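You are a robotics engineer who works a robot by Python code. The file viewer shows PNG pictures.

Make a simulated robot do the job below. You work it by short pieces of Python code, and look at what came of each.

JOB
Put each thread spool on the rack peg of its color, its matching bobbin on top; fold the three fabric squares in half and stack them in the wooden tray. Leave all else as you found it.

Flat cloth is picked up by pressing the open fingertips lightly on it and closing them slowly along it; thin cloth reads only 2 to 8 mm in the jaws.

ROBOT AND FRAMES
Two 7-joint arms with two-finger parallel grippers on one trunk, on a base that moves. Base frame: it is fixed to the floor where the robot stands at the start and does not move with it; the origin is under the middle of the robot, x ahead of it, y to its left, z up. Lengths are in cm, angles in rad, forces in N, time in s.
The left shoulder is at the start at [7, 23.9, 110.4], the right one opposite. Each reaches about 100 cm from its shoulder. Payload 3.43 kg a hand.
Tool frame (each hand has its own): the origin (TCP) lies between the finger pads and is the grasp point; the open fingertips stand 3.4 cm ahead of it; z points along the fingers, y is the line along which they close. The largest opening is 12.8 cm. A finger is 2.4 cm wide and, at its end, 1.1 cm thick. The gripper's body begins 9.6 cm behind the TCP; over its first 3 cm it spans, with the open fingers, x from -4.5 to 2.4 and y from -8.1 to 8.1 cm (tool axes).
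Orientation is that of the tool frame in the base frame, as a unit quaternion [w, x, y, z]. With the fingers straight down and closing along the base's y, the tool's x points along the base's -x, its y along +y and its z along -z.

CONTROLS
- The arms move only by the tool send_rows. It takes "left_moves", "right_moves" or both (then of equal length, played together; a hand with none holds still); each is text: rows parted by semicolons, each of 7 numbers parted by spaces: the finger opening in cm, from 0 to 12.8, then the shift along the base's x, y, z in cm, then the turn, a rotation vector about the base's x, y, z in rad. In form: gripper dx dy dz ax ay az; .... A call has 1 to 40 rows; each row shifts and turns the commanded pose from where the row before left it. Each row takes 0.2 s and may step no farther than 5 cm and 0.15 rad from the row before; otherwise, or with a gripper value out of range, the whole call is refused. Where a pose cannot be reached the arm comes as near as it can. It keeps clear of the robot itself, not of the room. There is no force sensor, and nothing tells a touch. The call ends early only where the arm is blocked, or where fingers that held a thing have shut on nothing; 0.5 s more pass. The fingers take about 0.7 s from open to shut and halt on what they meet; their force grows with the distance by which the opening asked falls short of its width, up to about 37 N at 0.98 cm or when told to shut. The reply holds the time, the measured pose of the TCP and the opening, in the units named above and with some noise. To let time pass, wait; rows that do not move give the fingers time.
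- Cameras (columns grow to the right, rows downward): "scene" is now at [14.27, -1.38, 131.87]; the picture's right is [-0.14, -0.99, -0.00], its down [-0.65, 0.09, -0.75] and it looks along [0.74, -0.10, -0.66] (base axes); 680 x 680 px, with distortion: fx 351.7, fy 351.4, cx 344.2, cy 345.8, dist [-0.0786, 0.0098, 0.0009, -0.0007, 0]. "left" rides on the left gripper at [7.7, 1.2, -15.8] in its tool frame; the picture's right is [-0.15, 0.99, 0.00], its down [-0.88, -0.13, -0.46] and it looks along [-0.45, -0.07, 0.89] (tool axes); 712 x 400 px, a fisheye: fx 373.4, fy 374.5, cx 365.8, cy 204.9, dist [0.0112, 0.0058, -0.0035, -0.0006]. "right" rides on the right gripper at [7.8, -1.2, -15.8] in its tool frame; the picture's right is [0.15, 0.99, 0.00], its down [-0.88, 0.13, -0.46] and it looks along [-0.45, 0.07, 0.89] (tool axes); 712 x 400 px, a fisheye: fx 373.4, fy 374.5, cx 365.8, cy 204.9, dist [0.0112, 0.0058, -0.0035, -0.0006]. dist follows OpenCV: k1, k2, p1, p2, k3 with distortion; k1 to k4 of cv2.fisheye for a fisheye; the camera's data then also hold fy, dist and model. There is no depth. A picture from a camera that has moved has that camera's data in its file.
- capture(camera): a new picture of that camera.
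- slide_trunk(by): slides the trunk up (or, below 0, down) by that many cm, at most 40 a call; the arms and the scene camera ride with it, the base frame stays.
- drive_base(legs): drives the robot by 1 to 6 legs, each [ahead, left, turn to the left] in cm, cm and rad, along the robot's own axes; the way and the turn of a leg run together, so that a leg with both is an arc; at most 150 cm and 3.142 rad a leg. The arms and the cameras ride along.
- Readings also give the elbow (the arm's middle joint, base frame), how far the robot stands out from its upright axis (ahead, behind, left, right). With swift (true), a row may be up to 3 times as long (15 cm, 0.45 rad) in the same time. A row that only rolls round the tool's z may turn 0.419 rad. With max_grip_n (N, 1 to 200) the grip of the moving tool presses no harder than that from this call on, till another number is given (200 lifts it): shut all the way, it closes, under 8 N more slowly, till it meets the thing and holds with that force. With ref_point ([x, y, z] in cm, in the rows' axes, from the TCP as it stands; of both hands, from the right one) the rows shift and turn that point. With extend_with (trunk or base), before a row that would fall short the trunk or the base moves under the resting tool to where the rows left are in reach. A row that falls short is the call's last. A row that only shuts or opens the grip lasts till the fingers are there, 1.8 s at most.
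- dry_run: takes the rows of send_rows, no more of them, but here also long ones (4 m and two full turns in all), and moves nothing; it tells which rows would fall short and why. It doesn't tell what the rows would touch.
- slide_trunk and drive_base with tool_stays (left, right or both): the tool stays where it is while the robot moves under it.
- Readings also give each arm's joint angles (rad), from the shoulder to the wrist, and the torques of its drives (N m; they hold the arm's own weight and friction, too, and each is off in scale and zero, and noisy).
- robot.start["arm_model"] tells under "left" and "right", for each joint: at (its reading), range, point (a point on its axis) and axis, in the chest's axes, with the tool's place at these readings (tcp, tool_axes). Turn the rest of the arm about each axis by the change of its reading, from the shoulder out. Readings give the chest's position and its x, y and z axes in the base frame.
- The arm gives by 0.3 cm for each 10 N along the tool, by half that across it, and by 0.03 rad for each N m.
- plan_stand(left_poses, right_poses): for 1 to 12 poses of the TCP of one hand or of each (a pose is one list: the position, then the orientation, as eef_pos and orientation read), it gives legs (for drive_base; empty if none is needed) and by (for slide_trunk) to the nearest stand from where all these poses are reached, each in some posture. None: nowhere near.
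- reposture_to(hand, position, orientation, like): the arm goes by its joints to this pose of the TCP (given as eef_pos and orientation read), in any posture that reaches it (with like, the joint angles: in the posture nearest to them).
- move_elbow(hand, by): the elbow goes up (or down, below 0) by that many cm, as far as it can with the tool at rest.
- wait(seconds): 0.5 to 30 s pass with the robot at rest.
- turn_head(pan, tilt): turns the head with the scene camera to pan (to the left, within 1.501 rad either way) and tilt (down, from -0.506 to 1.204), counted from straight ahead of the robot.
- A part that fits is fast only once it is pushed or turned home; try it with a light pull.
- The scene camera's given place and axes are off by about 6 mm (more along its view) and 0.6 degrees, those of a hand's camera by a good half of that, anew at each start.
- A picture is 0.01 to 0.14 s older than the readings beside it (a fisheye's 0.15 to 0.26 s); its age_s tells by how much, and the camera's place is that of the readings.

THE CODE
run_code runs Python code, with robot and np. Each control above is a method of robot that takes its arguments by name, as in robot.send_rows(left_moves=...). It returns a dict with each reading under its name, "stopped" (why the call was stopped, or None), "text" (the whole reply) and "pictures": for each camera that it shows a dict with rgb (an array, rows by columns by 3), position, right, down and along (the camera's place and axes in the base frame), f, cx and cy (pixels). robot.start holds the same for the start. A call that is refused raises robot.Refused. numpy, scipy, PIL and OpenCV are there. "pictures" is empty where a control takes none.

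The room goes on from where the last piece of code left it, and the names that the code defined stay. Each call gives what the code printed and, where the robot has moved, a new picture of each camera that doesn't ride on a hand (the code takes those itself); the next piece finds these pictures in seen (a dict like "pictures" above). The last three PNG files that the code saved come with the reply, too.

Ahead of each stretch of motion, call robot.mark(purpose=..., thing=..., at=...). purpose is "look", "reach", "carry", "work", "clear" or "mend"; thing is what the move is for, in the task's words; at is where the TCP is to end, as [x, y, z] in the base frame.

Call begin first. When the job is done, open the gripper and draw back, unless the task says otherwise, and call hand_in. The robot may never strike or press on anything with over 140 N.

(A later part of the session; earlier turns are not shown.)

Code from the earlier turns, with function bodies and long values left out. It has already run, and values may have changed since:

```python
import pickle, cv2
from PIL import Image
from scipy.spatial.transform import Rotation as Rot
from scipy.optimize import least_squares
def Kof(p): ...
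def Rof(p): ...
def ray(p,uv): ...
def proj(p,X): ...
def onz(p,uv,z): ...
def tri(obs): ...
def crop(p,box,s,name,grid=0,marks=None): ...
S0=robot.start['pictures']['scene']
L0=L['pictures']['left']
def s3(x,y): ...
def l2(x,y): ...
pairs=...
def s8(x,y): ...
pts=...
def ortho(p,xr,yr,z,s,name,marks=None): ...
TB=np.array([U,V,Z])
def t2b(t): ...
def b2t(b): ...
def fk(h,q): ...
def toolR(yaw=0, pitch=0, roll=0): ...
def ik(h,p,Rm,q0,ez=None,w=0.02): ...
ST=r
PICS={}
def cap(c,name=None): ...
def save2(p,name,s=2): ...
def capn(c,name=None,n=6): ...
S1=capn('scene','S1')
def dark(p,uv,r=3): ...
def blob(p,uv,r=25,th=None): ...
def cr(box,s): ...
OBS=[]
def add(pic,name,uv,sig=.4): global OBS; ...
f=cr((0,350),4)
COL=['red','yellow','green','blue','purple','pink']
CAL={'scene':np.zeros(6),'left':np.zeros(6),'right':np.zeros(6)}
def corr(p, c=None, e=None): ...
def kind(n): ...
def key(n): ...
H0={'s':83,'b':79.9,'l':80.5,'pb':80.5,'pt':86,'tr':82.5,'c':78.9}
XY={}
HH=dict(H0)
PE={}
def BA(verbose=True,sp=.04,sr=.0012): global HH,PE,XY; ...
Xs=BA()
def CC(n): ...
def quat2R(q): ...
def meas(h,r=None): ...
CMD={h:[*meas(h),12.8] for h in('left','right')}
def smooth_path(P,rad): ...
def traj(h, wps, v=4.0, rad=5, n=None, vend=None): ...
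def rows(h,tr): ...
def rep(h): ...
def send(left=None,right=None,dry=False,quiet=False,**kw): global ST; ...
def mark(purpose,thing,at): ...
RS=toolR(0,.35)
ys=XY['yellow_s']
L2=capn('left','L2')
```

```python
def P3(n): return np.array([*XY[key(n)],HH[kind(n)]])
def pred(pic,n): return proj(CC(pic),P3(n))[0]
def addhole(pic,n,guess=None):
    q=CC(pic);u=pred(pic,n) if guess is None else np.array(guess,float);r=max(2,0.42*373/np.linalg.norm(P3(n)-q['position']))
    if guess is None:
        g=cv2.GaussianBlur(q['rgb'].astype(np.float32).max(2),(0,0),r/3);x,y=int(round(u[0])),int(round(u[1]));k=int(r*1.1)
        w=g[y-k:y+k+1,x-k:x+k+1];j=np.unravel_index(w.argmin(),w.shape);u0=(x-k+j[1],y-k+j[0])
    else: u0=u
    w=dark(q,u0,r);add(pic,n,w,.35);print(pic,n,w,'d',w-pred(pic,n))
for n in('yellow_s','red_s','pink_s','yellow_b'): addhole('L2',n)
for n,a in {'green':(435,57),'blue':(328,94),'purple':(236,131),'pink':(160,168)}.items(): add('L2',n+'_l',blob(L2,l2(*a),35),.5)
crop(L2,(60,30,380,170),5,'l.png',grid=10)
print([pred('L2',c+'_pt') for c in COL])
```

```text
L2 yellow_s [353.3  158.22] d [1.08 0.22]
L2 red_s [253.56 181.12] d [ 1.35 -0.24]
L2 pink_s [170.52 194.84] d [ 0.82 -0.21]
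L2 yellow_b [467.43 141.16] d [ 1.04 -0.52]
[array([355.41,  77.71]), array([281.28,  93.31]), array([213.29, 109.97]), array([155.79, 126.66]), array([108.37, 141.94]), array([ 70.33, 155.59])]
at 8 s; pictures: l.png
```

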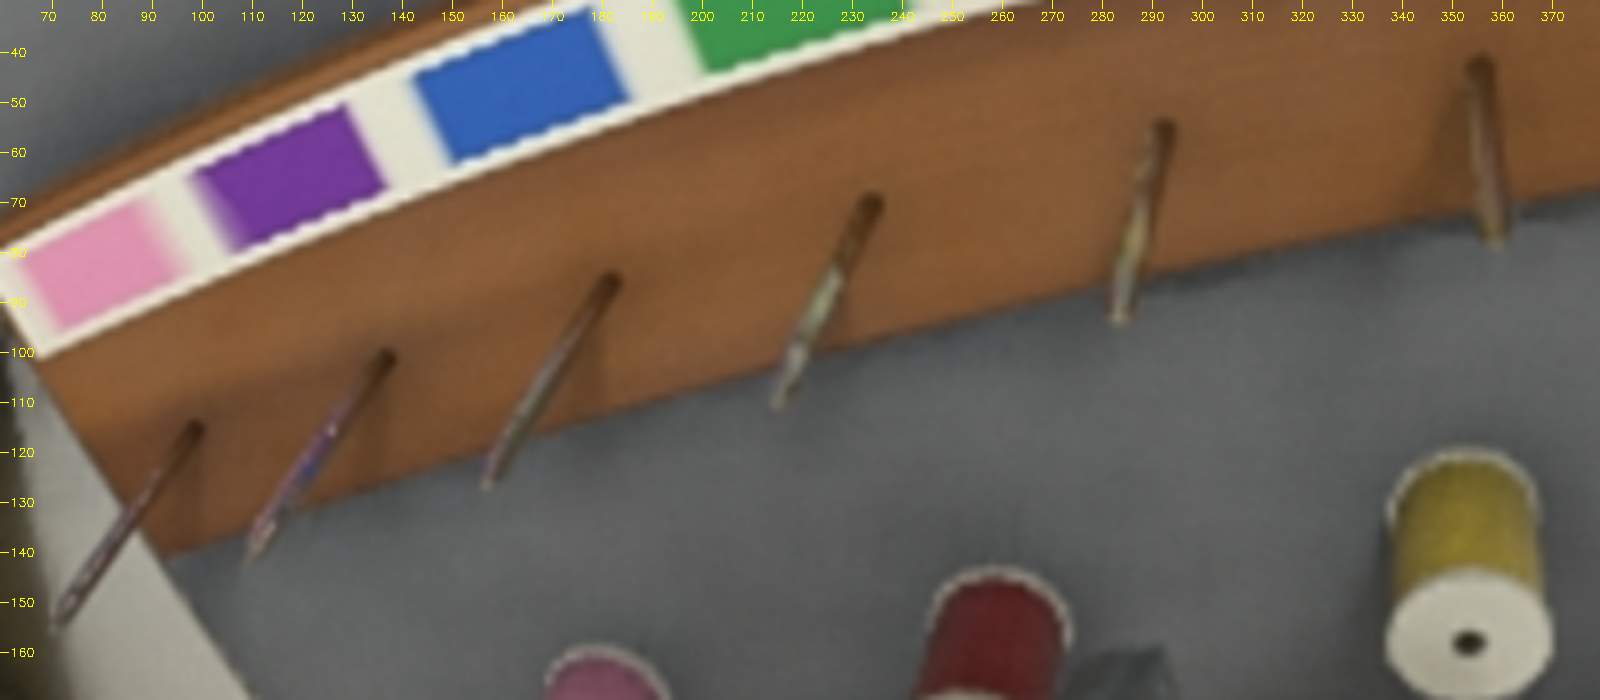

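```python
f=cr((60,30),5)
for n,a in zip(COL,[(1480,68),(1164,130),(872,203),(611,281),(387,358),(197,429)]): add('L2',n+'_pb',f(*a),.6)
for n,a in zip(COL,[(1495,242),(1118,320),(778,404),(487,484),(251,558),(54,627)]): add('L2',n+'_pt',f(*a),.7)
OBS=[o for o in OBS if (o[0],o[1]) not in (('S0','red_l'),('L1','purple_b'),('L0','blue_b'))]
Xs=BA()
for k in ['yellow_s']+[c+'_p' for c in COL]: print(k,XY[k],Xs[k])
ys=XY['yellow_s']
send(left=traj('left',[((ys[0]-2,ys[1],89.0),RS,5.5)]))
L3=capn('left','L3');save2(L3,'l.png')
```

```text
L0 9 rms 0.22 [ 0.11 -0.06 -0.08] [-0.49 -0.45  0.47] []
L1 29 rms 0.41 [0.   0.02 0.02] [ 0.45 -0.25 -0.03] []
L2 20 rms 0.32 [ 0.   -0.02 -0.01] [-0.23 -0.11  0.23] []
R1 21 rms 0.52 [-0.01  0.   -0.01] [-0.13  0.12 -0.01] []
S0 24 rms 0.53 [ 0.01 -0.01  0.07] [ 0.81 -0.6  -1.47] []
S1 43 rms 0.42 [ 0. -0. -0.] [-0.42  0.25  0.45] []
scene [ 0.09 -0.21  1.06] [ 3.95 -2.83 10.65] +- [0.19 0.22 0.24] [2.7  2.5  2.22]
left [-0.03  0.16 -0.19] [ 6.98 -6.18  2.7 ] +- [0.15 0.16 0.19] [2.78 2.11 2.19]
right [ 0.14 -0.34  0.  ] [-1.67  1.2   0.45] +- [0.17 0.21 0.2 ] [2.96 2.56 2.44]
{'b': (np.float64(79.15), np.float64(0.25)), 'c': (np.float64(77.98), np.float64(0.24)), 'l': (np.float64(80.08), np.float64(0.23)), 'pb': (np.float64(80.13), np.float64(0.24)), 'pt': (np.float64(86.66), np.float64(0.22)), 's': (np.float64(82.48), np.float64(0.24)), 'tr': (np.float64(81.65), np.float64(0.47))}
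yellow_s [114.94   0.75] [0.23 0.18]
red_p [104.11   2.64] [0.19 0.17]
yellow_p [104.34  -2.92] [0.19 0.17]
green_p [104.56  -8.51] [0.19 0.17]
blue_p [104.77 -14.13] [0.2  0.18]
purple_p [104.99 -19.72] [0.2  0.19]
pink_p [105.2  -25.35] [0.2 0.2]
t 9.4 rows 6 chest [ 35.67   1.14 120.45]
left at [112.78   0.84  89.17] err [-0.16  0.09  0.17] rot [2.37 1.42 1.53] w 5.56 elb [ 85.06  28.11 117.7 ] q [ 1.52  0.14 -1.74  1.19  1.26 -1.23  1.14]
at 9 s; pictures: scene, l.png
```

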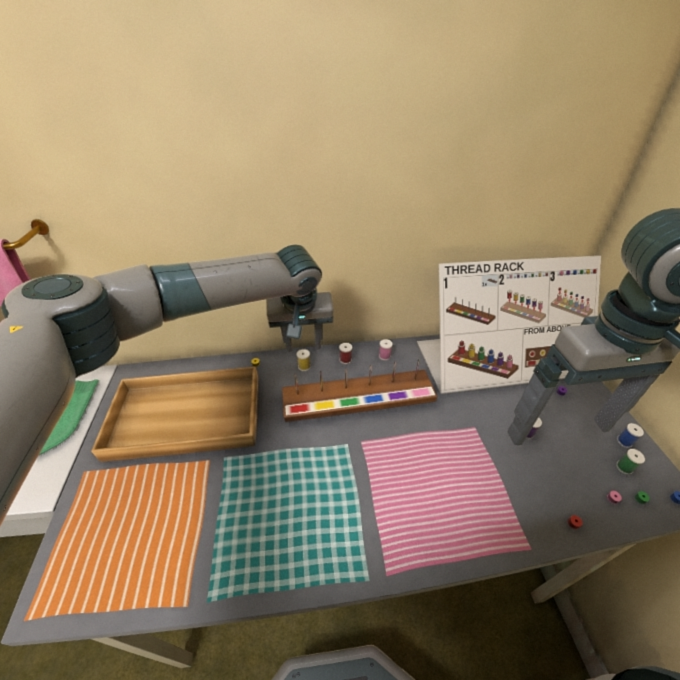

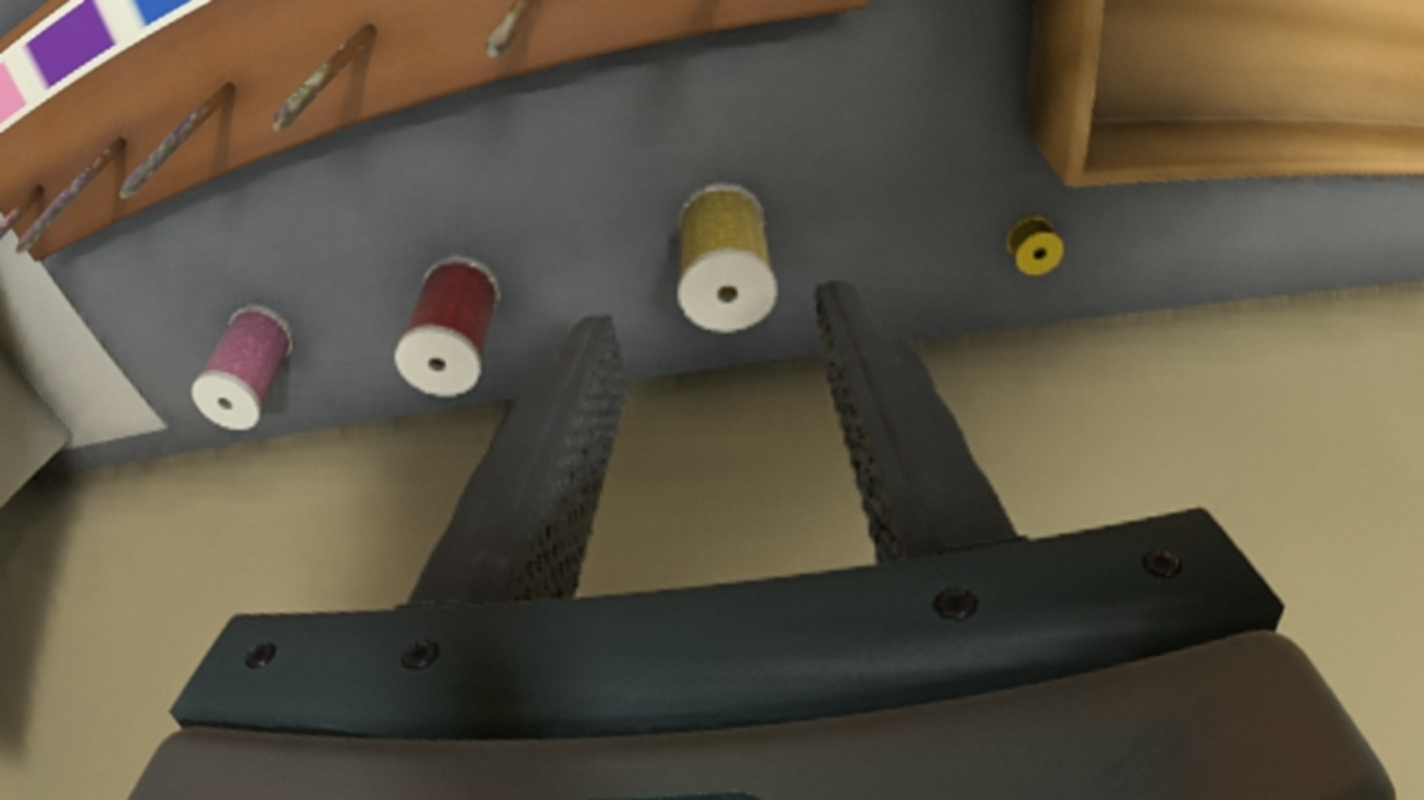

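```python
a=[dark(L3,l2(727,293),5),dark(L3,l2(436,363),5)];print(a,L3['position'],L3['age_s'])
ST=robot.wait(seconds=.5);rep('left');print(ST['time'])
L3=capn('left','L3')
a=[dark(L3,l2(727,293),5),dark(L3,l2(436,363),5)];print(a,L3['position'],L3['age_s'])
for n in('yellow_s','red_s','pink_s','yellow_b'): addhole('L3',n)
crop(L3,(0,0,280,140),5,'l.png',grid=10)
crop(L3,(270,70,460,200),8,'l2.png',grid=10)
```

```text
[array([363.51, 146.29]), array([218.11, 181.58])] [ 98.83  15.28 101.24] 0.176
left at [112.79   0.84  89.14] err [-0.15  0.09  0.14] rot [2.37 1.42 1.53] w 5.56 elb [ 85.06  28.11 117.7 ] q [ 1.52  0.14 -1.74  1.19  1.26 -1.23  1.14]
9.9
[array([364.35, 145.52]), array([218.3, 181. ])] [ 98.82  15.28 101.2 ] 0.185
L3 yellow_s [364.34 145.61] d [ 0.45 -0.58]
L3 red_s [218.26 181.02] d [ 0.78 -0.61]
L3 pink_s [111.7  200.75] d [ 0.99 -0.51]
L3 yellow_b [520.99 125.67] d [-0.63 -0.14]
at 10 s; pictures: scene, l.png, l2.png
```

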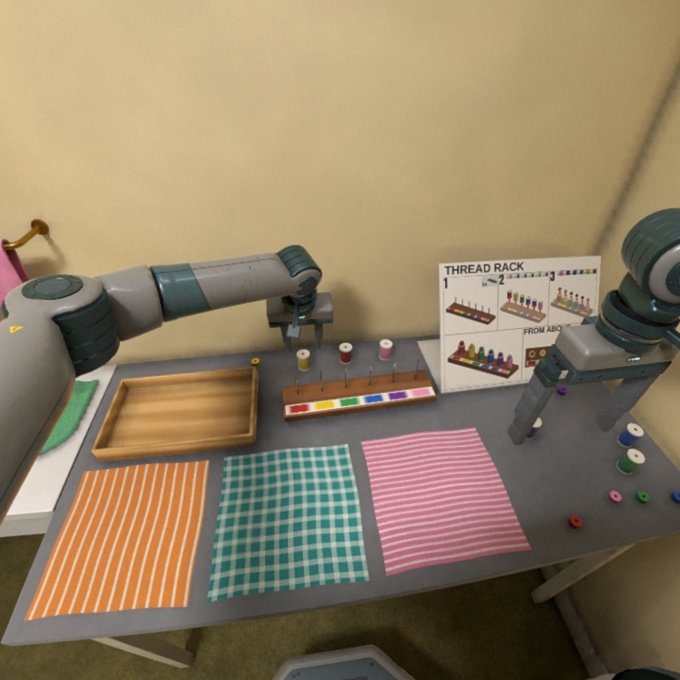

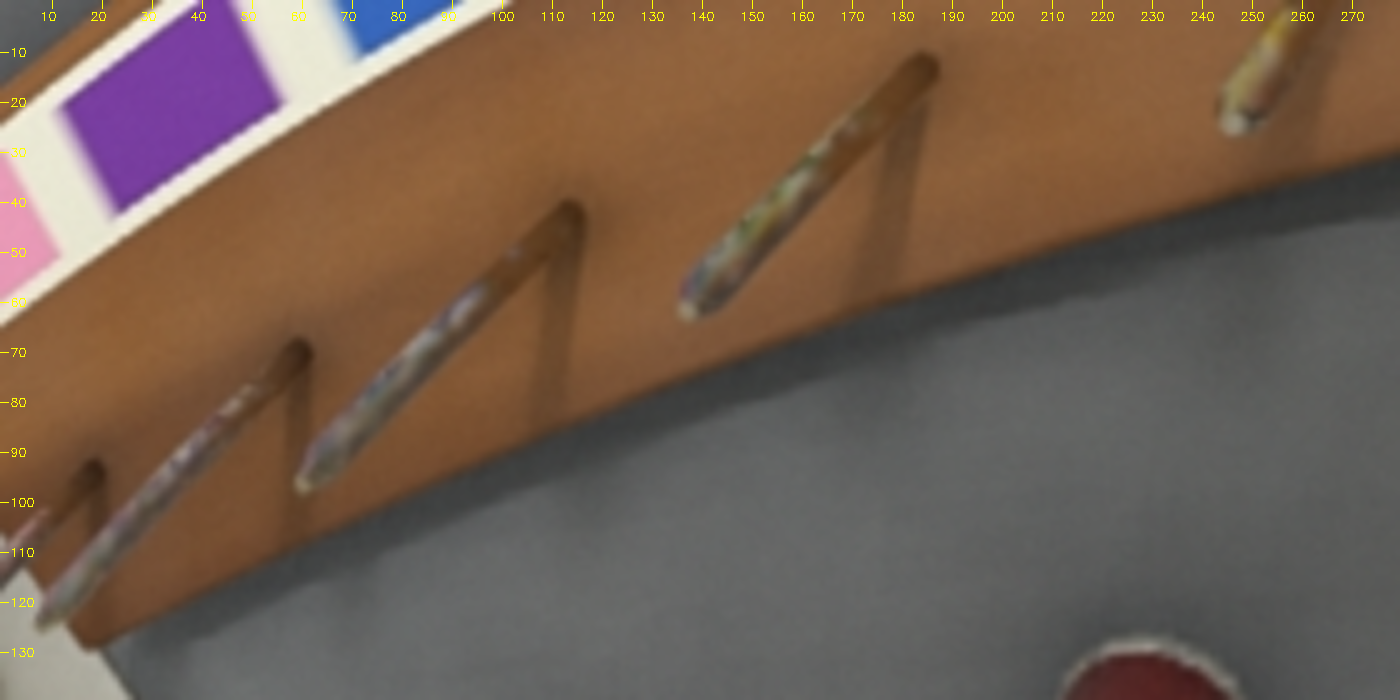

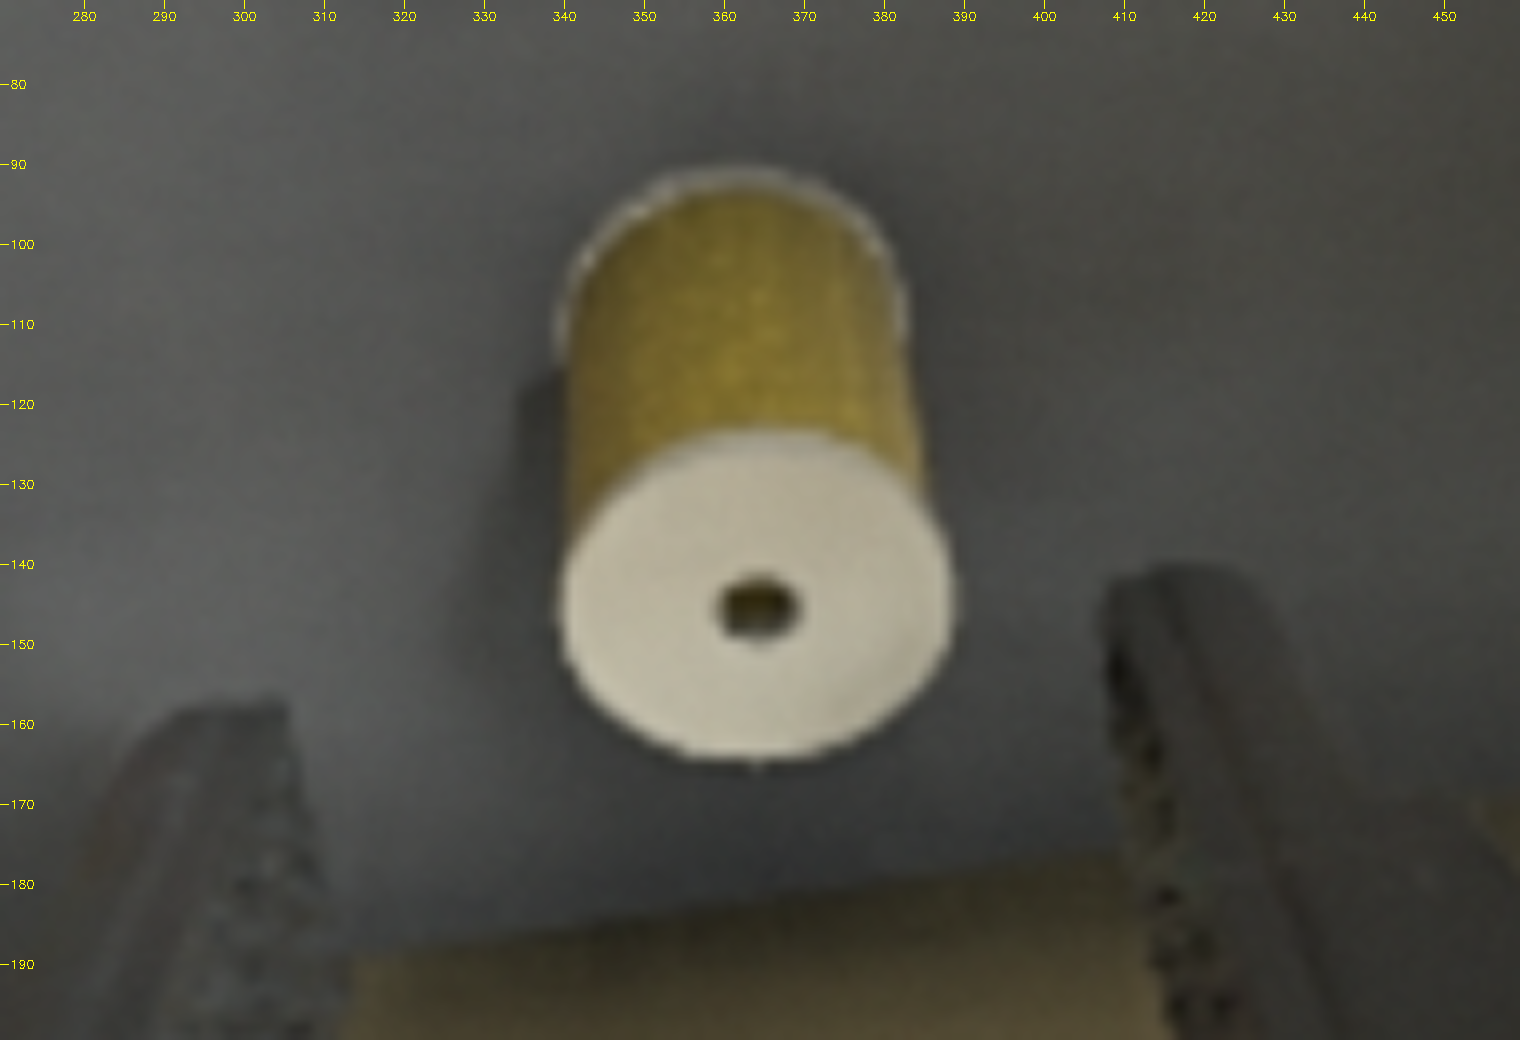

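```python
f=cr((0,0),5)
for n,a in zip(COL[1:5],[(1235,123),(688,311),(304,485),(42,624)]): add('L3',n+'_pt',f(*a),.6)
for n,a in zip(COL[2:],[(921,70),(570,215),(298,353),(94,474)]): add('L3',n+'_pb',f(*a),.7)
add('L3','purple_l',blob(L3,(34,20),45),.7)
PE['L3']=np.zeros(6)
Xs=BA()
for k in ['yellow_s']+[c+'_p' for c in COL]: print(k,XY[k],Xs[k])
def sync(h):
    CMD[h][0]=meas(h)[0]
def look(h,name,wait=True):
    global ST
    if wait: ST=robot.wait(seconds=.5)
    p=capn(h,name,4);p['tcp']=meas(h)[0];return p
sync('left')
ys=XY['yellow_s'];zs=HH['s']
send(left=traj('left',[((ys[0]-.3,ys[1],zs+.1),RS,5.0)],v=2.5))
L4=look('left','L4')
for n in('yellow_s','yellow_b'): addhole('L4',n)
save2(L4,'l.png')
```

```text
L0 9 rms 0.23 [ 0.07 -0.06 -0.11] [-0.51 -0.15  0.36] []
L1 29 rms 0.42 [-0.    0.02  0.02] [ 0.37 -0.11  0.03] []
L2 20 rms 0.33 [ 0.01 -0.01 -0.02] [-0.1   0.1   0.24] []
L3 13 rms 0.28 [-0.   -0.01  0.02] [ 0.02 -0.47  0.01] []
R1 21 rms 0.52 [-0.01  0.   -0.01] [-0.1   0.1  -0.01] []
S0 24 rms 0.53 [-0.03 -0.01  0.06] [ 0.87 -0.34 -1.52] []
S1 43 rms 0.42 [ 0. -0. -0.] [-0.42  0.18  0.47] []
scene [ 0.09 -0.18  1.07] [ 3.74 -2.45 10.2 ] +- [0.19 0.22 0.23] [2.6  2.36 2.11]
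left [-0.02  0.16 -0.16] [ 7.84 -7.3   2.3 ] +- [0.15 0.16 0.18] [2.16 1.74 2.03]
right [ 0.12 -0.35  0.07] [-1.4   0.99  0.37] +- [0.16 0.2  0.2 ] [2.91 2.49 2.33]
{'b': (np.float64(78.98), np.float64(0.22)), 'c': (np.float64(77.87), np.float64(0.22)), 'l': (np.float64(79.98), np.float64(0.2)), 'pb': (np.float64(80.05), np.float64(0.2)), 'pt': (np.float64(86.57), np.float64(0.19)), 's': (np.float64(82.33), np.float64(0.21)), 'tr': (np.float64(81.57), np.float64(0.46))}
yellow_s [115.09   0.79] [0.19 0.16]
red_p [104.19   2.69] [0.18 0.16]
yellow_p [104.42  -2.88] [0.17 0.15]
green_p [104.64  -8.5 ] [0.17 0.16]
blue_p [104.85 -14.1 ] [0.18 0.16]
purple_p [105.06 -19.7 ] [0.18 0.17]
pink_p [105.29 -25.34] [0.19 0.18]
t 11.6 rows 5 chest [ 35.68   1.13 120.4 ]
left at [114.77   0.85  82.4 ] err [-0.02  0.06 -0.03] rot [-1.77  3.68  2.82] w 4.96 elb [ 84.62  25.64 113.4 ] q [ 1.42  0.08 -1.77  1.01  1.24 -1.12  1.06]
L4 yellow_s [366.55 200.38] d [ 0.95 -1.02]
L4 yellow_b [562.19 163.66] d [ 0.26 -0.87]
at 12 s; pictures: scene, l.png
```

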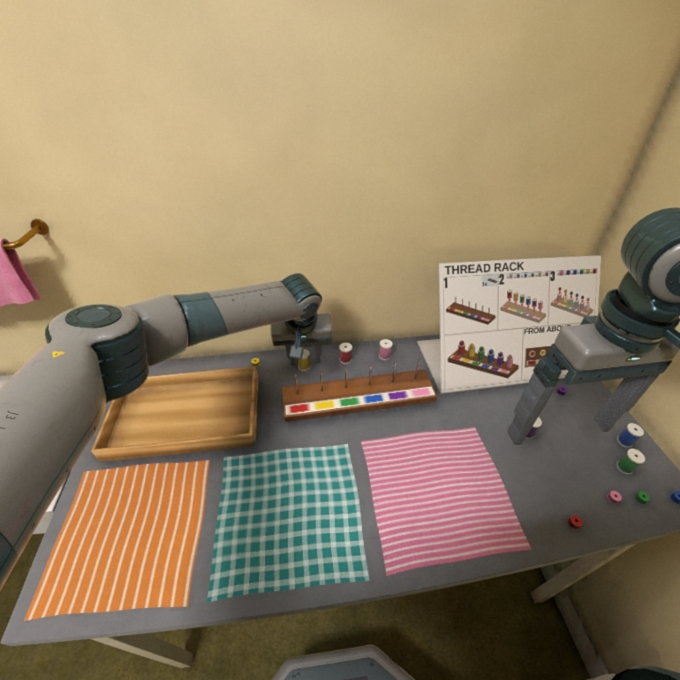

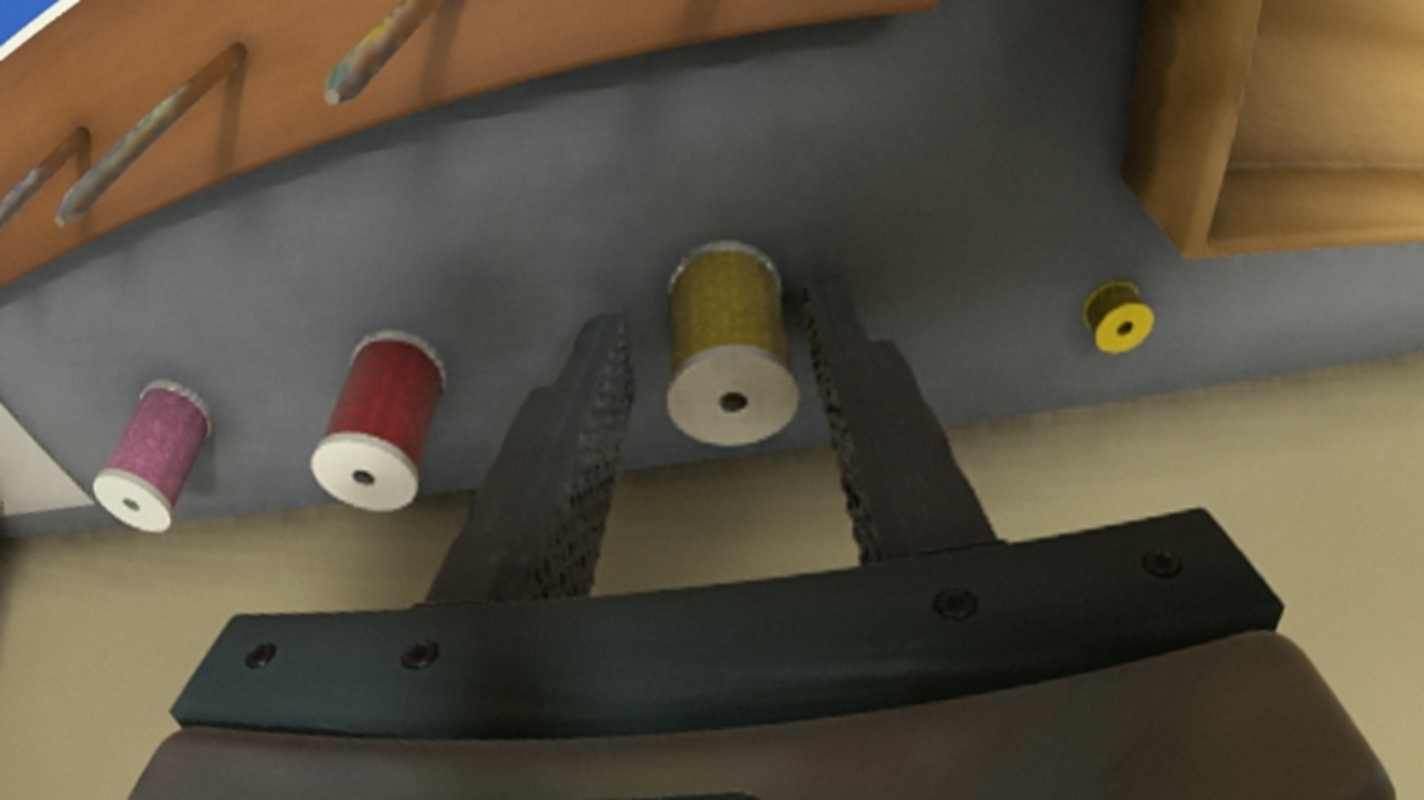

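```python
for n in('red_s','pink_s'): addhole('L4',n)
crop(L4,(0,0,200,130),6,'l2.png',grid=10)
def grip(h,w,**kw): return send(**{h:[(CMD[h][0],CMD[h][1],w)]},**kw)
grip('left',0,max_grip_n=14)
L5=look('left','L5',False)
print(dark(L5,(366,200),8))
crop(L5,(280,100,460,250),7,'l.png',grid=10)
```

```text
L4 red_s [181.42 238.31] d [ 0.57 -0.53]
L4 pink_s [ 65.15 251.79] d [ 0.28 -0.35]
t 14.7 rows 1 chest [ 35.67   1.13 120.4 ]
left at [114.82   0.86  82.43] err [0.04 0.07 0.  ] rot [-5.48  1.95  0.14] w 3.12 elb [ 84.62  25.64 113.4 ] q [ 1.42  0.09 -1.76  1.01  1.24 -1.12  1.06]
[359.75 201.41]
at 15 s; pictures: scene, l2.png, l.png
```

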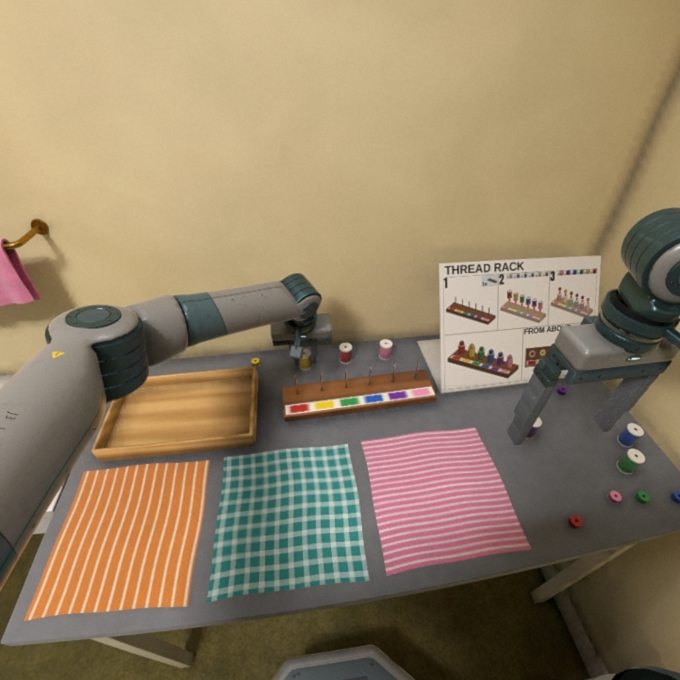

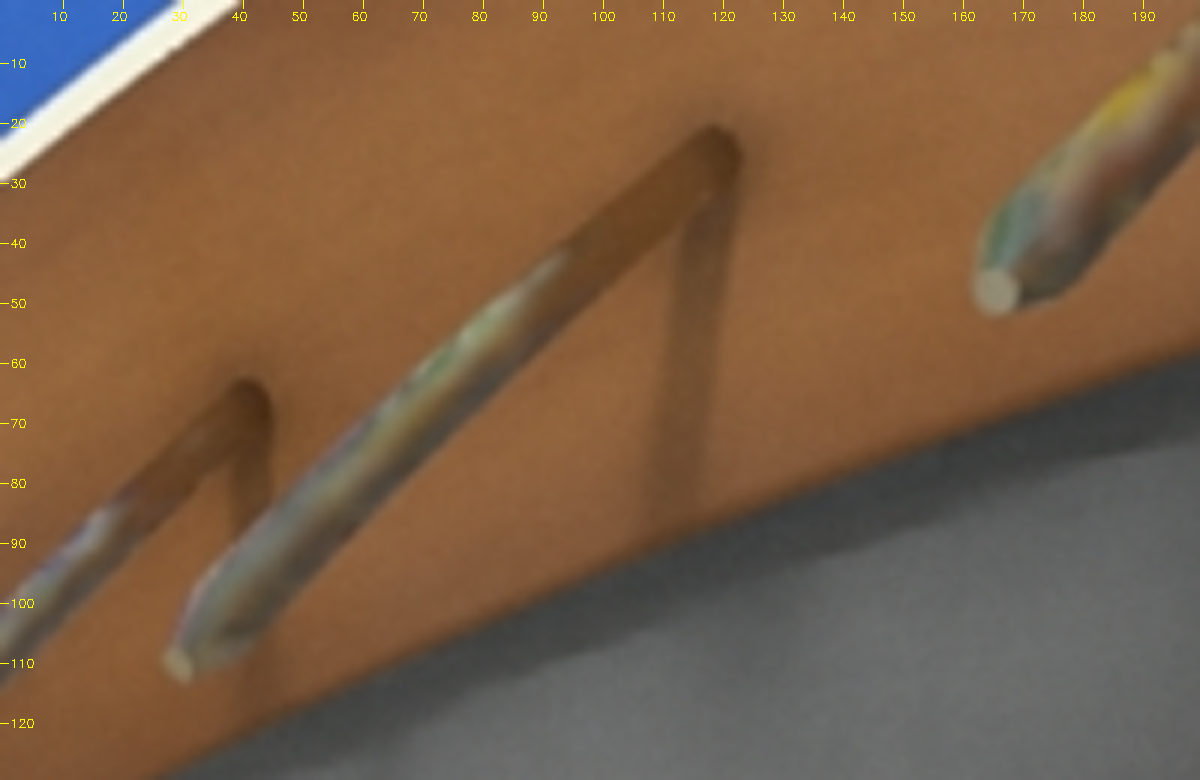

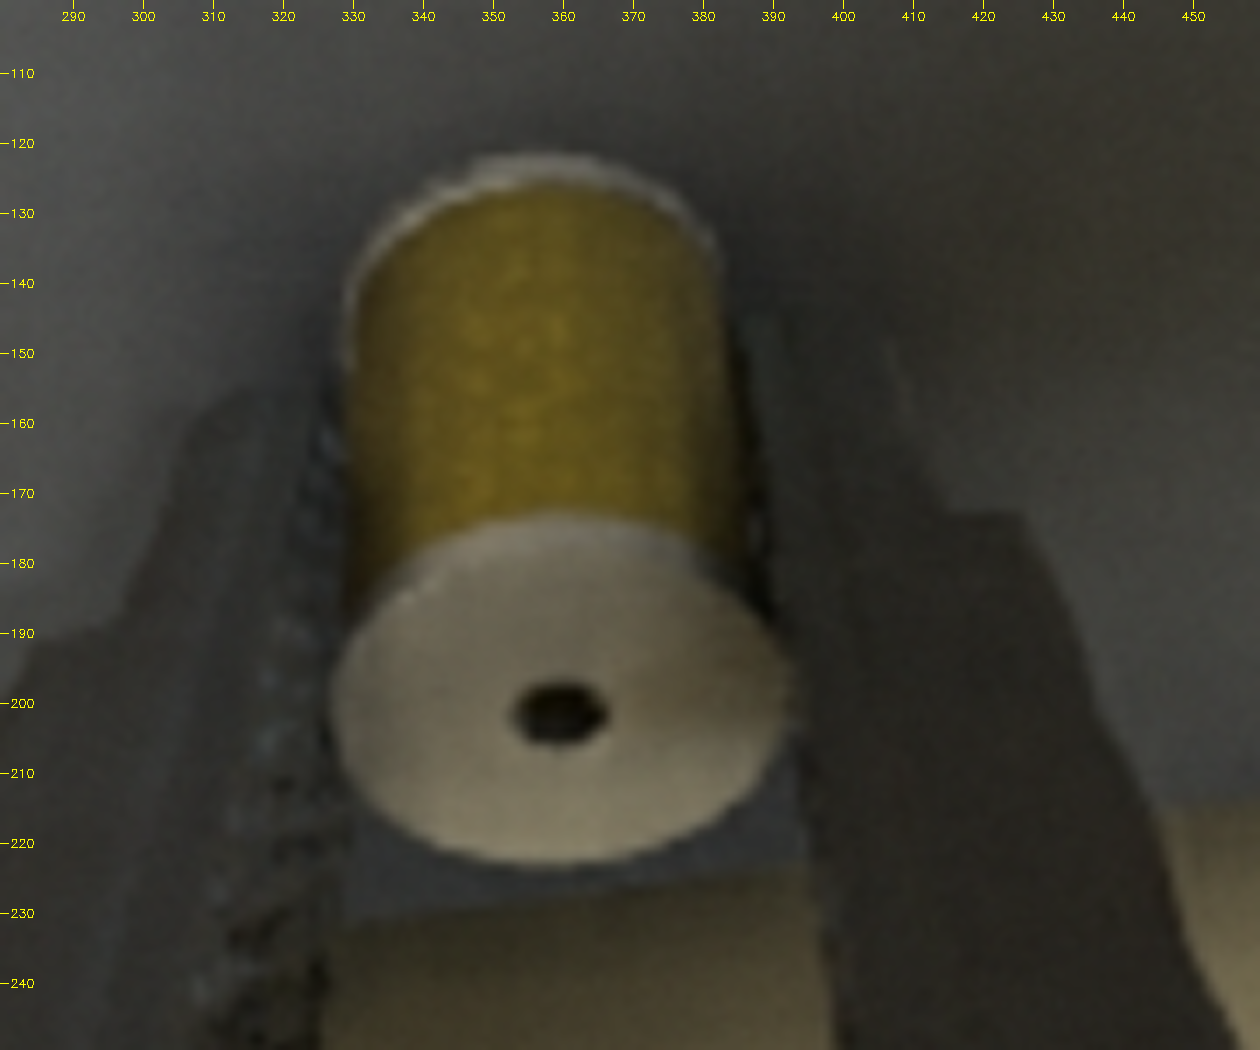

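```python
f=cr((0,0),6)
add('L4','yellow_pt',f(996,291),.3);add('L4','green_pt',f(178,664),.4)
add('L4','green_pb',f(714,154),.7);add('L4','blue_pb',f(247,406),.7)
add('L5','yellow2_s',dark(L5,(360,201),8),.35)
for n in('red_s','pink_s','yellow_b'): addhole('L5',n)
Xs=BA()
for k in ['yellow_s','yellow2_s']+[c+'_p' for c in COL]: print(k,XY[k],Xs[k])
def tocam(q,P): return (np.array(P)-q['position'])@Rof(q).T
def fromcam(q,c): return np.array(c)@Rof(q)+q['position']
q=CC('L5');top=P3('yellow2_s');SH=4.5
print('top rel tcp',top-L5['tcp'])
HELD=dict(top=tocam(q,top),bot=tocam(q,top-[0,0,SH]))
off=top-[0,0,SH]-CMD['left'][0]
tgt=P3('yellow_pt')+[0,0,2.6]-off
mark('carry','yellow thread spool',P3('yellow_pb')-off)
p=CMD['left'][0]
send(left=traj('left',[(p+[-.5,0,tgt[2]-p[2]+.8],),(tgt,)],v=3.5,rad=4))
L6=look('left','L6');save2(L6,'l.png')
q=CC('L6');print(dark(L6,(360,201),8),'bot-peg',fromcam(q,HELD['bot'])-P3('yellow_pt'))
crop(L6,(290,30,430,240),6,'l2.png',grid=10,marks=[pred('L6','yellow_pt'),pred('L6','yellow_pb')])
```

```text
L5 red_s [181.51 238.13] d [1.12 0.61]
L5 pink_s [ 64.94 252.11] d [0.28 1.39]
L5 yellow_b [561.96 162.48] d [-0.11 -1.5 ]
L0 9 rms 0.25 [ 0.07 -0.05 -0.13] [-0.8  -0.18  0.73] []
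L1 29 rms 0.43 [-0.    0.02  0.02] [ 0.13 -0.05  0.44] []
L2 20 rms 0.30 [ 0.   -0.01 -0.02] [-0.36  0.33  0.69] []
L3 13 rms 0.31 [-0.01  0.01  0.02] [-0.33 -0.15  0.51] []
L4 8 rms 0.20 [ 0.02 -0.01  0.  ] [-0.48 -0.46  0.1 ] []
L5 4 rms 0.31 [-0.01 -0.01  0.  ] [ 2.12 -0.13 -1.72] []
R1 21 rms 0.54 [-0.01  0.   -0.01] [-0.06  0.09  0.  ] []
S0 24 rms 0.54 [-0.03 -0.01  0.06] [ 0.94 -0.36 -1.52] []
S1 43 rms 0.43 [ 0.01 -0.   -0.  ] [-0.43  0.18  0.47] []
scene [ 0.08 -0.17  1.09] [ 3.67 -2.15  9.84] +- [0.19 0.22 0.23] [2.54 2.3  2.06]
left [-0.04  0.17 -0.16] [ 7.71 -8.23  1.4 ] +- [0.15 0.16 0.18] [1.71 1.54 1.91]
right [ 0.14 -0.36  0.09] [-1.2   0.52  0.29] +- [0.16 0.2  0.19] [2.89 2.46 2.28]
{'b': (np.float64(78.91), np.float64(0.2)), 'c': (np.float64(77.87), np.float64(0.21)), 'l': (np.float64(79.98), np.float64(0.19)), 'pb': (np.float64(80.07), np.float64(0.19)), 'pt': (np.float64(86.6), np.float64(0.18)), 's': (np.float64(82.32), np.float64(0.18)), 'tr': (np.float64(81.59), np.float64(0.45))}
yellow_s [115.08   0.83] [0.17 0.16]
yellow2_s [115.12   0.52] [0.17 0.16]
red_p [104.17   2.71] [0.17 0.16]
yellow_p [104.41  -2.86] [0.17 0.15]
green_p [104.62  -8.46] [0.17 0.15]
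blue_p [104.84 -14.06] [0.17 0.16]
purple_p [105.05 -19.64] [0.17 0.16]
pink_p [105.28 -25.28] [0.18 0.17]
top rel tcp [ 0.3  -0.35 -0.11]
t 17.1 rows 9 chest [ 35.68   1.13 120.64]
left at [104.05  -2.55  93.8 ] err [-0.02  0.03 -0.  ] rot [-3.81 -2.46  0.57] w 3.12 elb [ 84.95  29.54 121.3 ] q [ 1.6   0.18 -1.73  1.53  1.25 -1.35  1.42]
[359.75 201.56] bot-peg [-0.05 -0.02  2.55]
at 18 s; pictures: scene, l.png, l2.png
```

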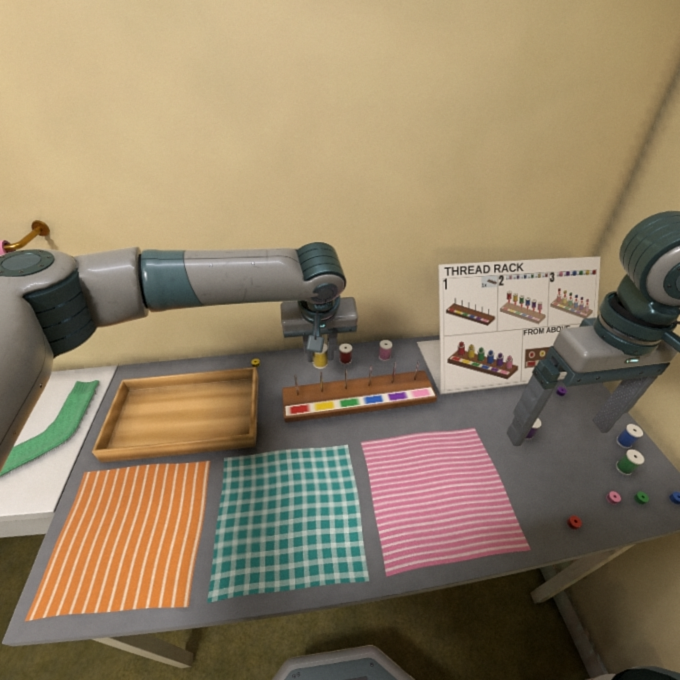

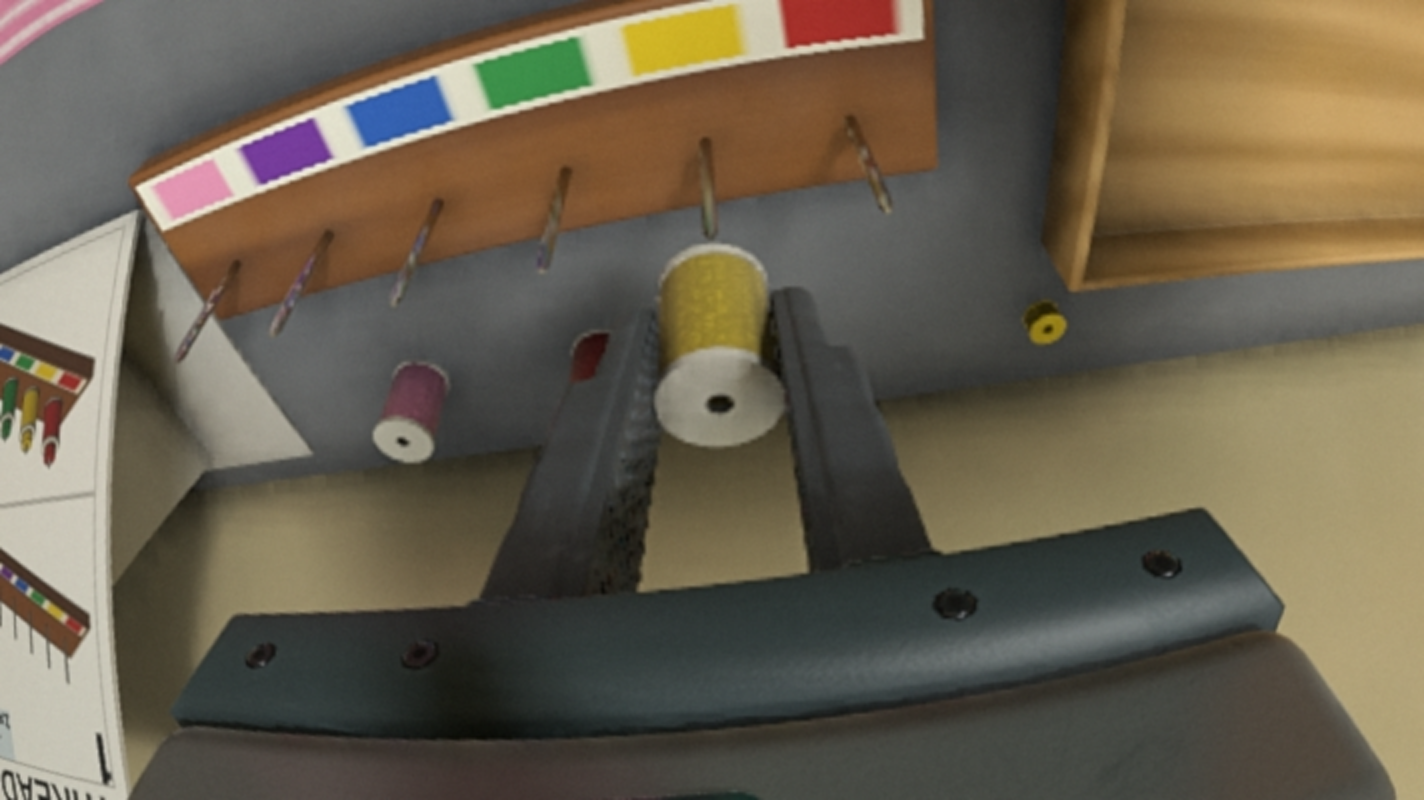

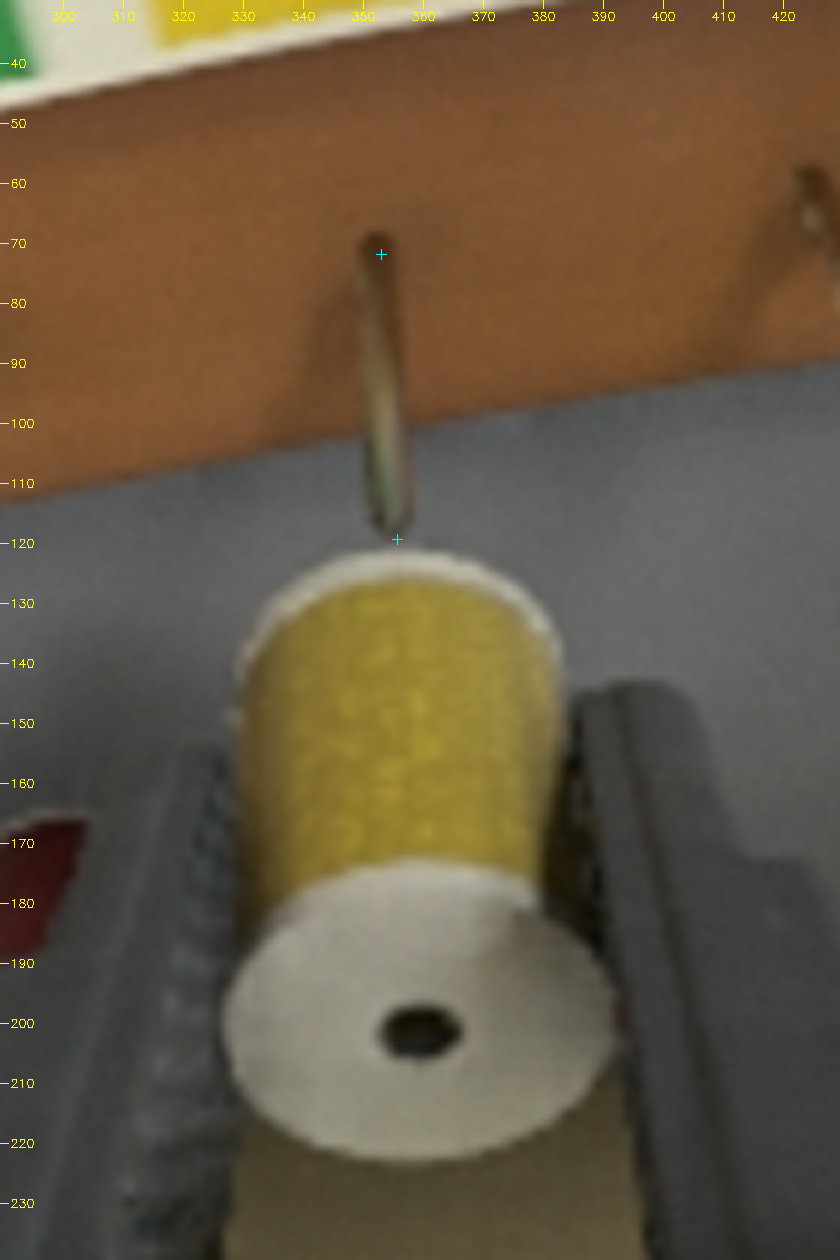

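```python
def montage(pic,names,r=11,s=12,name='m.png',cols=6,mk=True):
    q=PICS[pic];tiles=[];global MB;MB={}
    for i,n in enumerate(names):
        u=pred(pic,n);x,y=int(round(u[0])),int(round(u[1]))
        im=cv2.copyMakeBorder(q['rgb'],60,60,60,60,cv2.BORDER_CONSTANT)
        if not(0<=x<q['rgb'].shape[1] and 0<=y<q['rgb'].shape[0]): t=np.zeros(((2*r+1)*s,)*2+(3,),np.uint8)
        else:
            t=im[y-r+60:y+r+61,x-r+60:x+r+61].astype(np.float32);lo,hi=np.percentile(t,.5),np.percentile(t,99.8)
            t=np.clip((t-lo)/(hi-lo+1)*230+10,0,255).astype(np.uint8);t=cv2.resize(t,None,fx=s,fy=s,interpolation=cv2.INTER_CUBIC)
            c=((u-[x-r,y-r]+.5)*s).astype(int)
            if mk:
                for d in((1,0),(-1,0),(0,1),(0,-1)): cv2.line(t,tuple(int(z) for z in c+np.array(d)*s*5),tuple(int(z) for z in c+np.array(d)*s*7),(0,255,255),1)
                cv2.circle(t,(int(c[0]),int(c[1])),1,(255,0,0),-1)
        cv2.putText(t,n,(3,14),0,.5,(255,255,0),1);tiles.append(t)
        MB[n]=(pic,x-r,y-r,(i%cols)*(2*r+1)*s,(i//cols)*(2*r+1)*s,s)
    while len(tiles)%cols: tiles.append(np.zeros_like(tiles[0]))
    Image.fromarray(np.vstack([np.hstack(tiles[i:i+cols]) for i in range(0,len(tiles),cols)])).save(name)
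def madd(n,x,y,sig=.5):
    pic,x0,y0,X0,Y0,s=MB[n];add(pic,n,((x-X0+.5)/s-.5+x0,(y-Y0+.5)/s-.5+y0),sig)
for n in('pink_s','yellow_b'): addhole('L6',n)
for c in COL[1:]: add('L6',c+'_l',blob(L6,pred('L6',c+'_l'),45),.6)
Xs=BA(False,sr=.002);print(PE['L6'][:3],PE['L6'][3:]*1000)
montage('L6',[c+'_pt' for c in COL]+[c+'_pb' for c in COL],s=11)
```

```text
L6 pink_s [200.89 220.43] d [-0.16 -0.81]
L6 yellow_b [523.56 164.28] d [-0.24 -0.21]
[ 0.01 -0.    0.01] [-0.64 -0.87  1.13]
at 18 s; pictures: m.png
```

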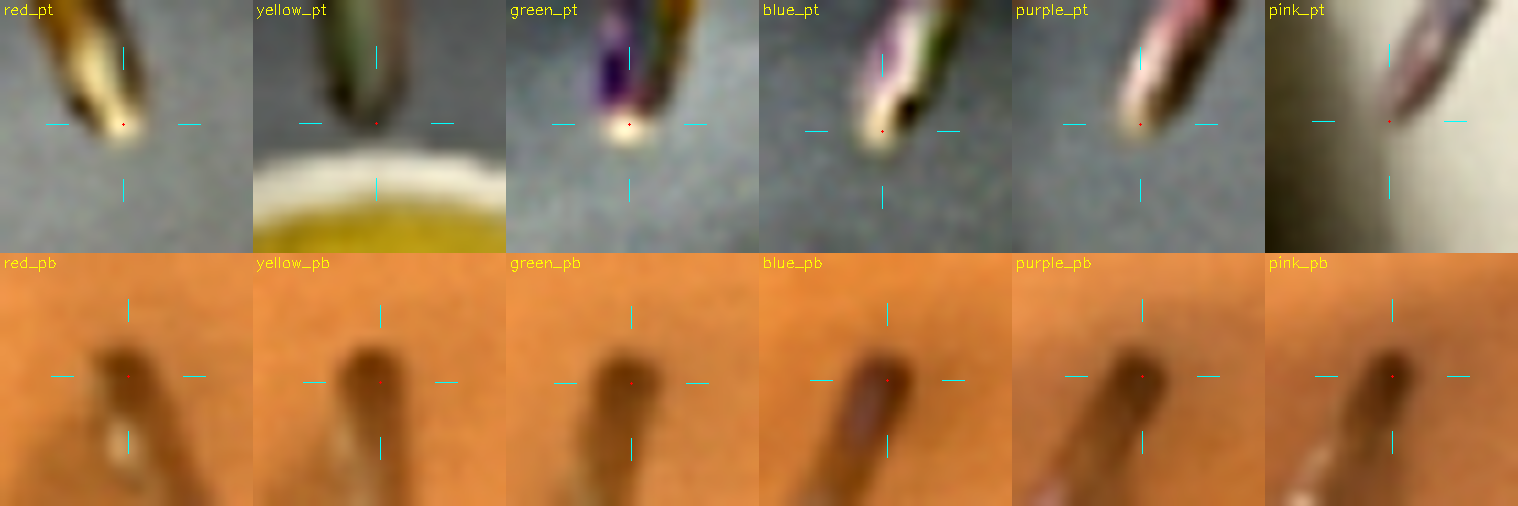

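```python
for n,a in {'red_pt':(122,128),'green_pt':(628,128),'blue_pt':(879,137),'purple_pt':(1137,127)}.items(): madd(n,*a,.35)
for n,a in {'red_pb':(122,374),'yellow_pb':(372,375),'green_pb':(628,381),'blue_pb':(884,380),'purple_pb':(1139,374),'pink_pb':(1392,373)}.items(): madd(n,*a,.6)
Xs=BA(False,sr=.002);print(HH)
q=CC('L5');top=P3('yellow2_s');HELD=dict(top=tocam(q,top),bot=tocam(q,top-[0,0,SH]))
q=CC('L6');e=fromcam(q,HELD['bot'])-P3('yellow_pt');print('bot-peg',e,'top',fromcam(q,HELD['top'])-P3('yellow_pt'))
def circ(c,r,n=60): a=np.linspace(0,2*np.pi,n,endpoint=False);return np.array(c)+r*np.c_[np.cos(a),np.sin(a),0*a]
crop(L6,(310,105,410,235),9,'l2.png',marks=np.r_[proj(q,circ(fromcam(q,HELD['top']),1.6,24)),proj(q,circ(fromcam(q,HELD['bot']),1.6,24))])
```

```text
{'s': np.float64(82.30152149801906), 'b': np.float64(78.910121017159), 'l': np.float64(79.95067502381308), 'pb': np.float64(80.02674212945053), 'pt': np.float64(86.57929190147046), 'tr': np.float64(81.56511139622198), 'c': np.float64(77.86191747719602)}
bot-peg [-0.01 -0.02  2.56] top [-0.02 -0.02  7.06]
at 18 s; pictures: l2.png
```

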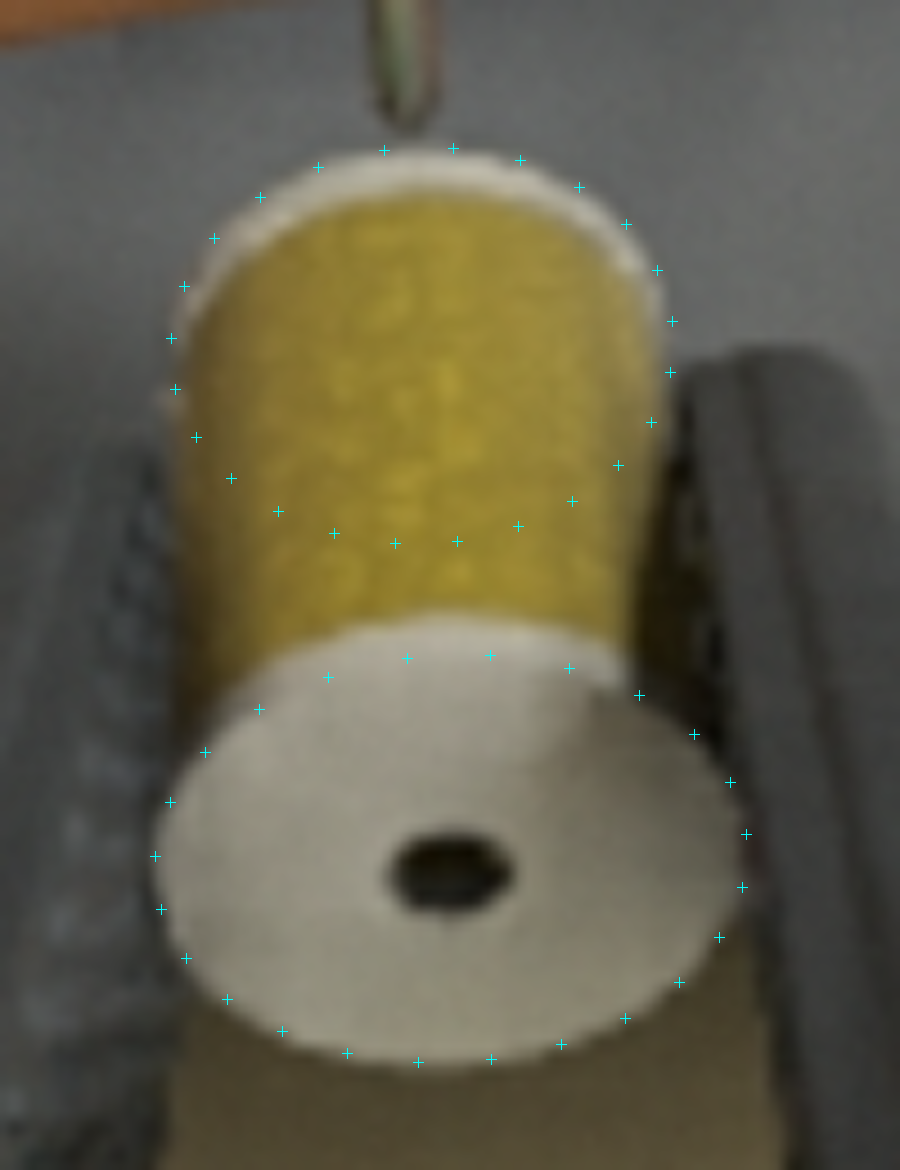

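```python
p0=CMD['left'][0]-e
send(left=traj('left',[(p0+[0,0,.5],),(p0+[0,0,-1.0],)],v=1.0,rad=.2))
L7=look('left','L7',False);h=dark(L7,(360,201),8);print(h)
crop(L7,(290,60,430,240),5,'l.png')
if np.linalg.norm(h-[359.75,201.56])<1.5:
    depth=HH['pt']-HH['pb']
    send(left=traj('left',[(p0+[0,0,-depth+.1],)],v=1.6))
    L8=look('left','L8',False);crop(L8,(290,100,430,260),6,'l2.png')
```

```text
t 19.5 rows 6 chest [ 35.66   1.13 120.7 ]
left at [104.1   -2.52  90.22] err [ 0.01  0.04 -0.03] rot [-0.09 -0.73  3.26] w 3.12 elb [ 85.01  29.22 118.9 ] q [ 1.54  0.17 -1.75  1.51  1.2  -1.32  1.43]
[359.72 201.56]
t 21.3 rows 6 chest [ 35.66   1.13 120.25]
left at [104.06  -2.5   84.79] err [-0.02  0.06 -0.  ] rot [-1.42  3.65  0.86] w 3.12 elb [ 84.83  28.64 115.7 ] q [ 1.48  0.15 -1.8   1.47  1.15 -1.25  1.44]
at 21 s; pictures: scene, l.png, l2.png
```

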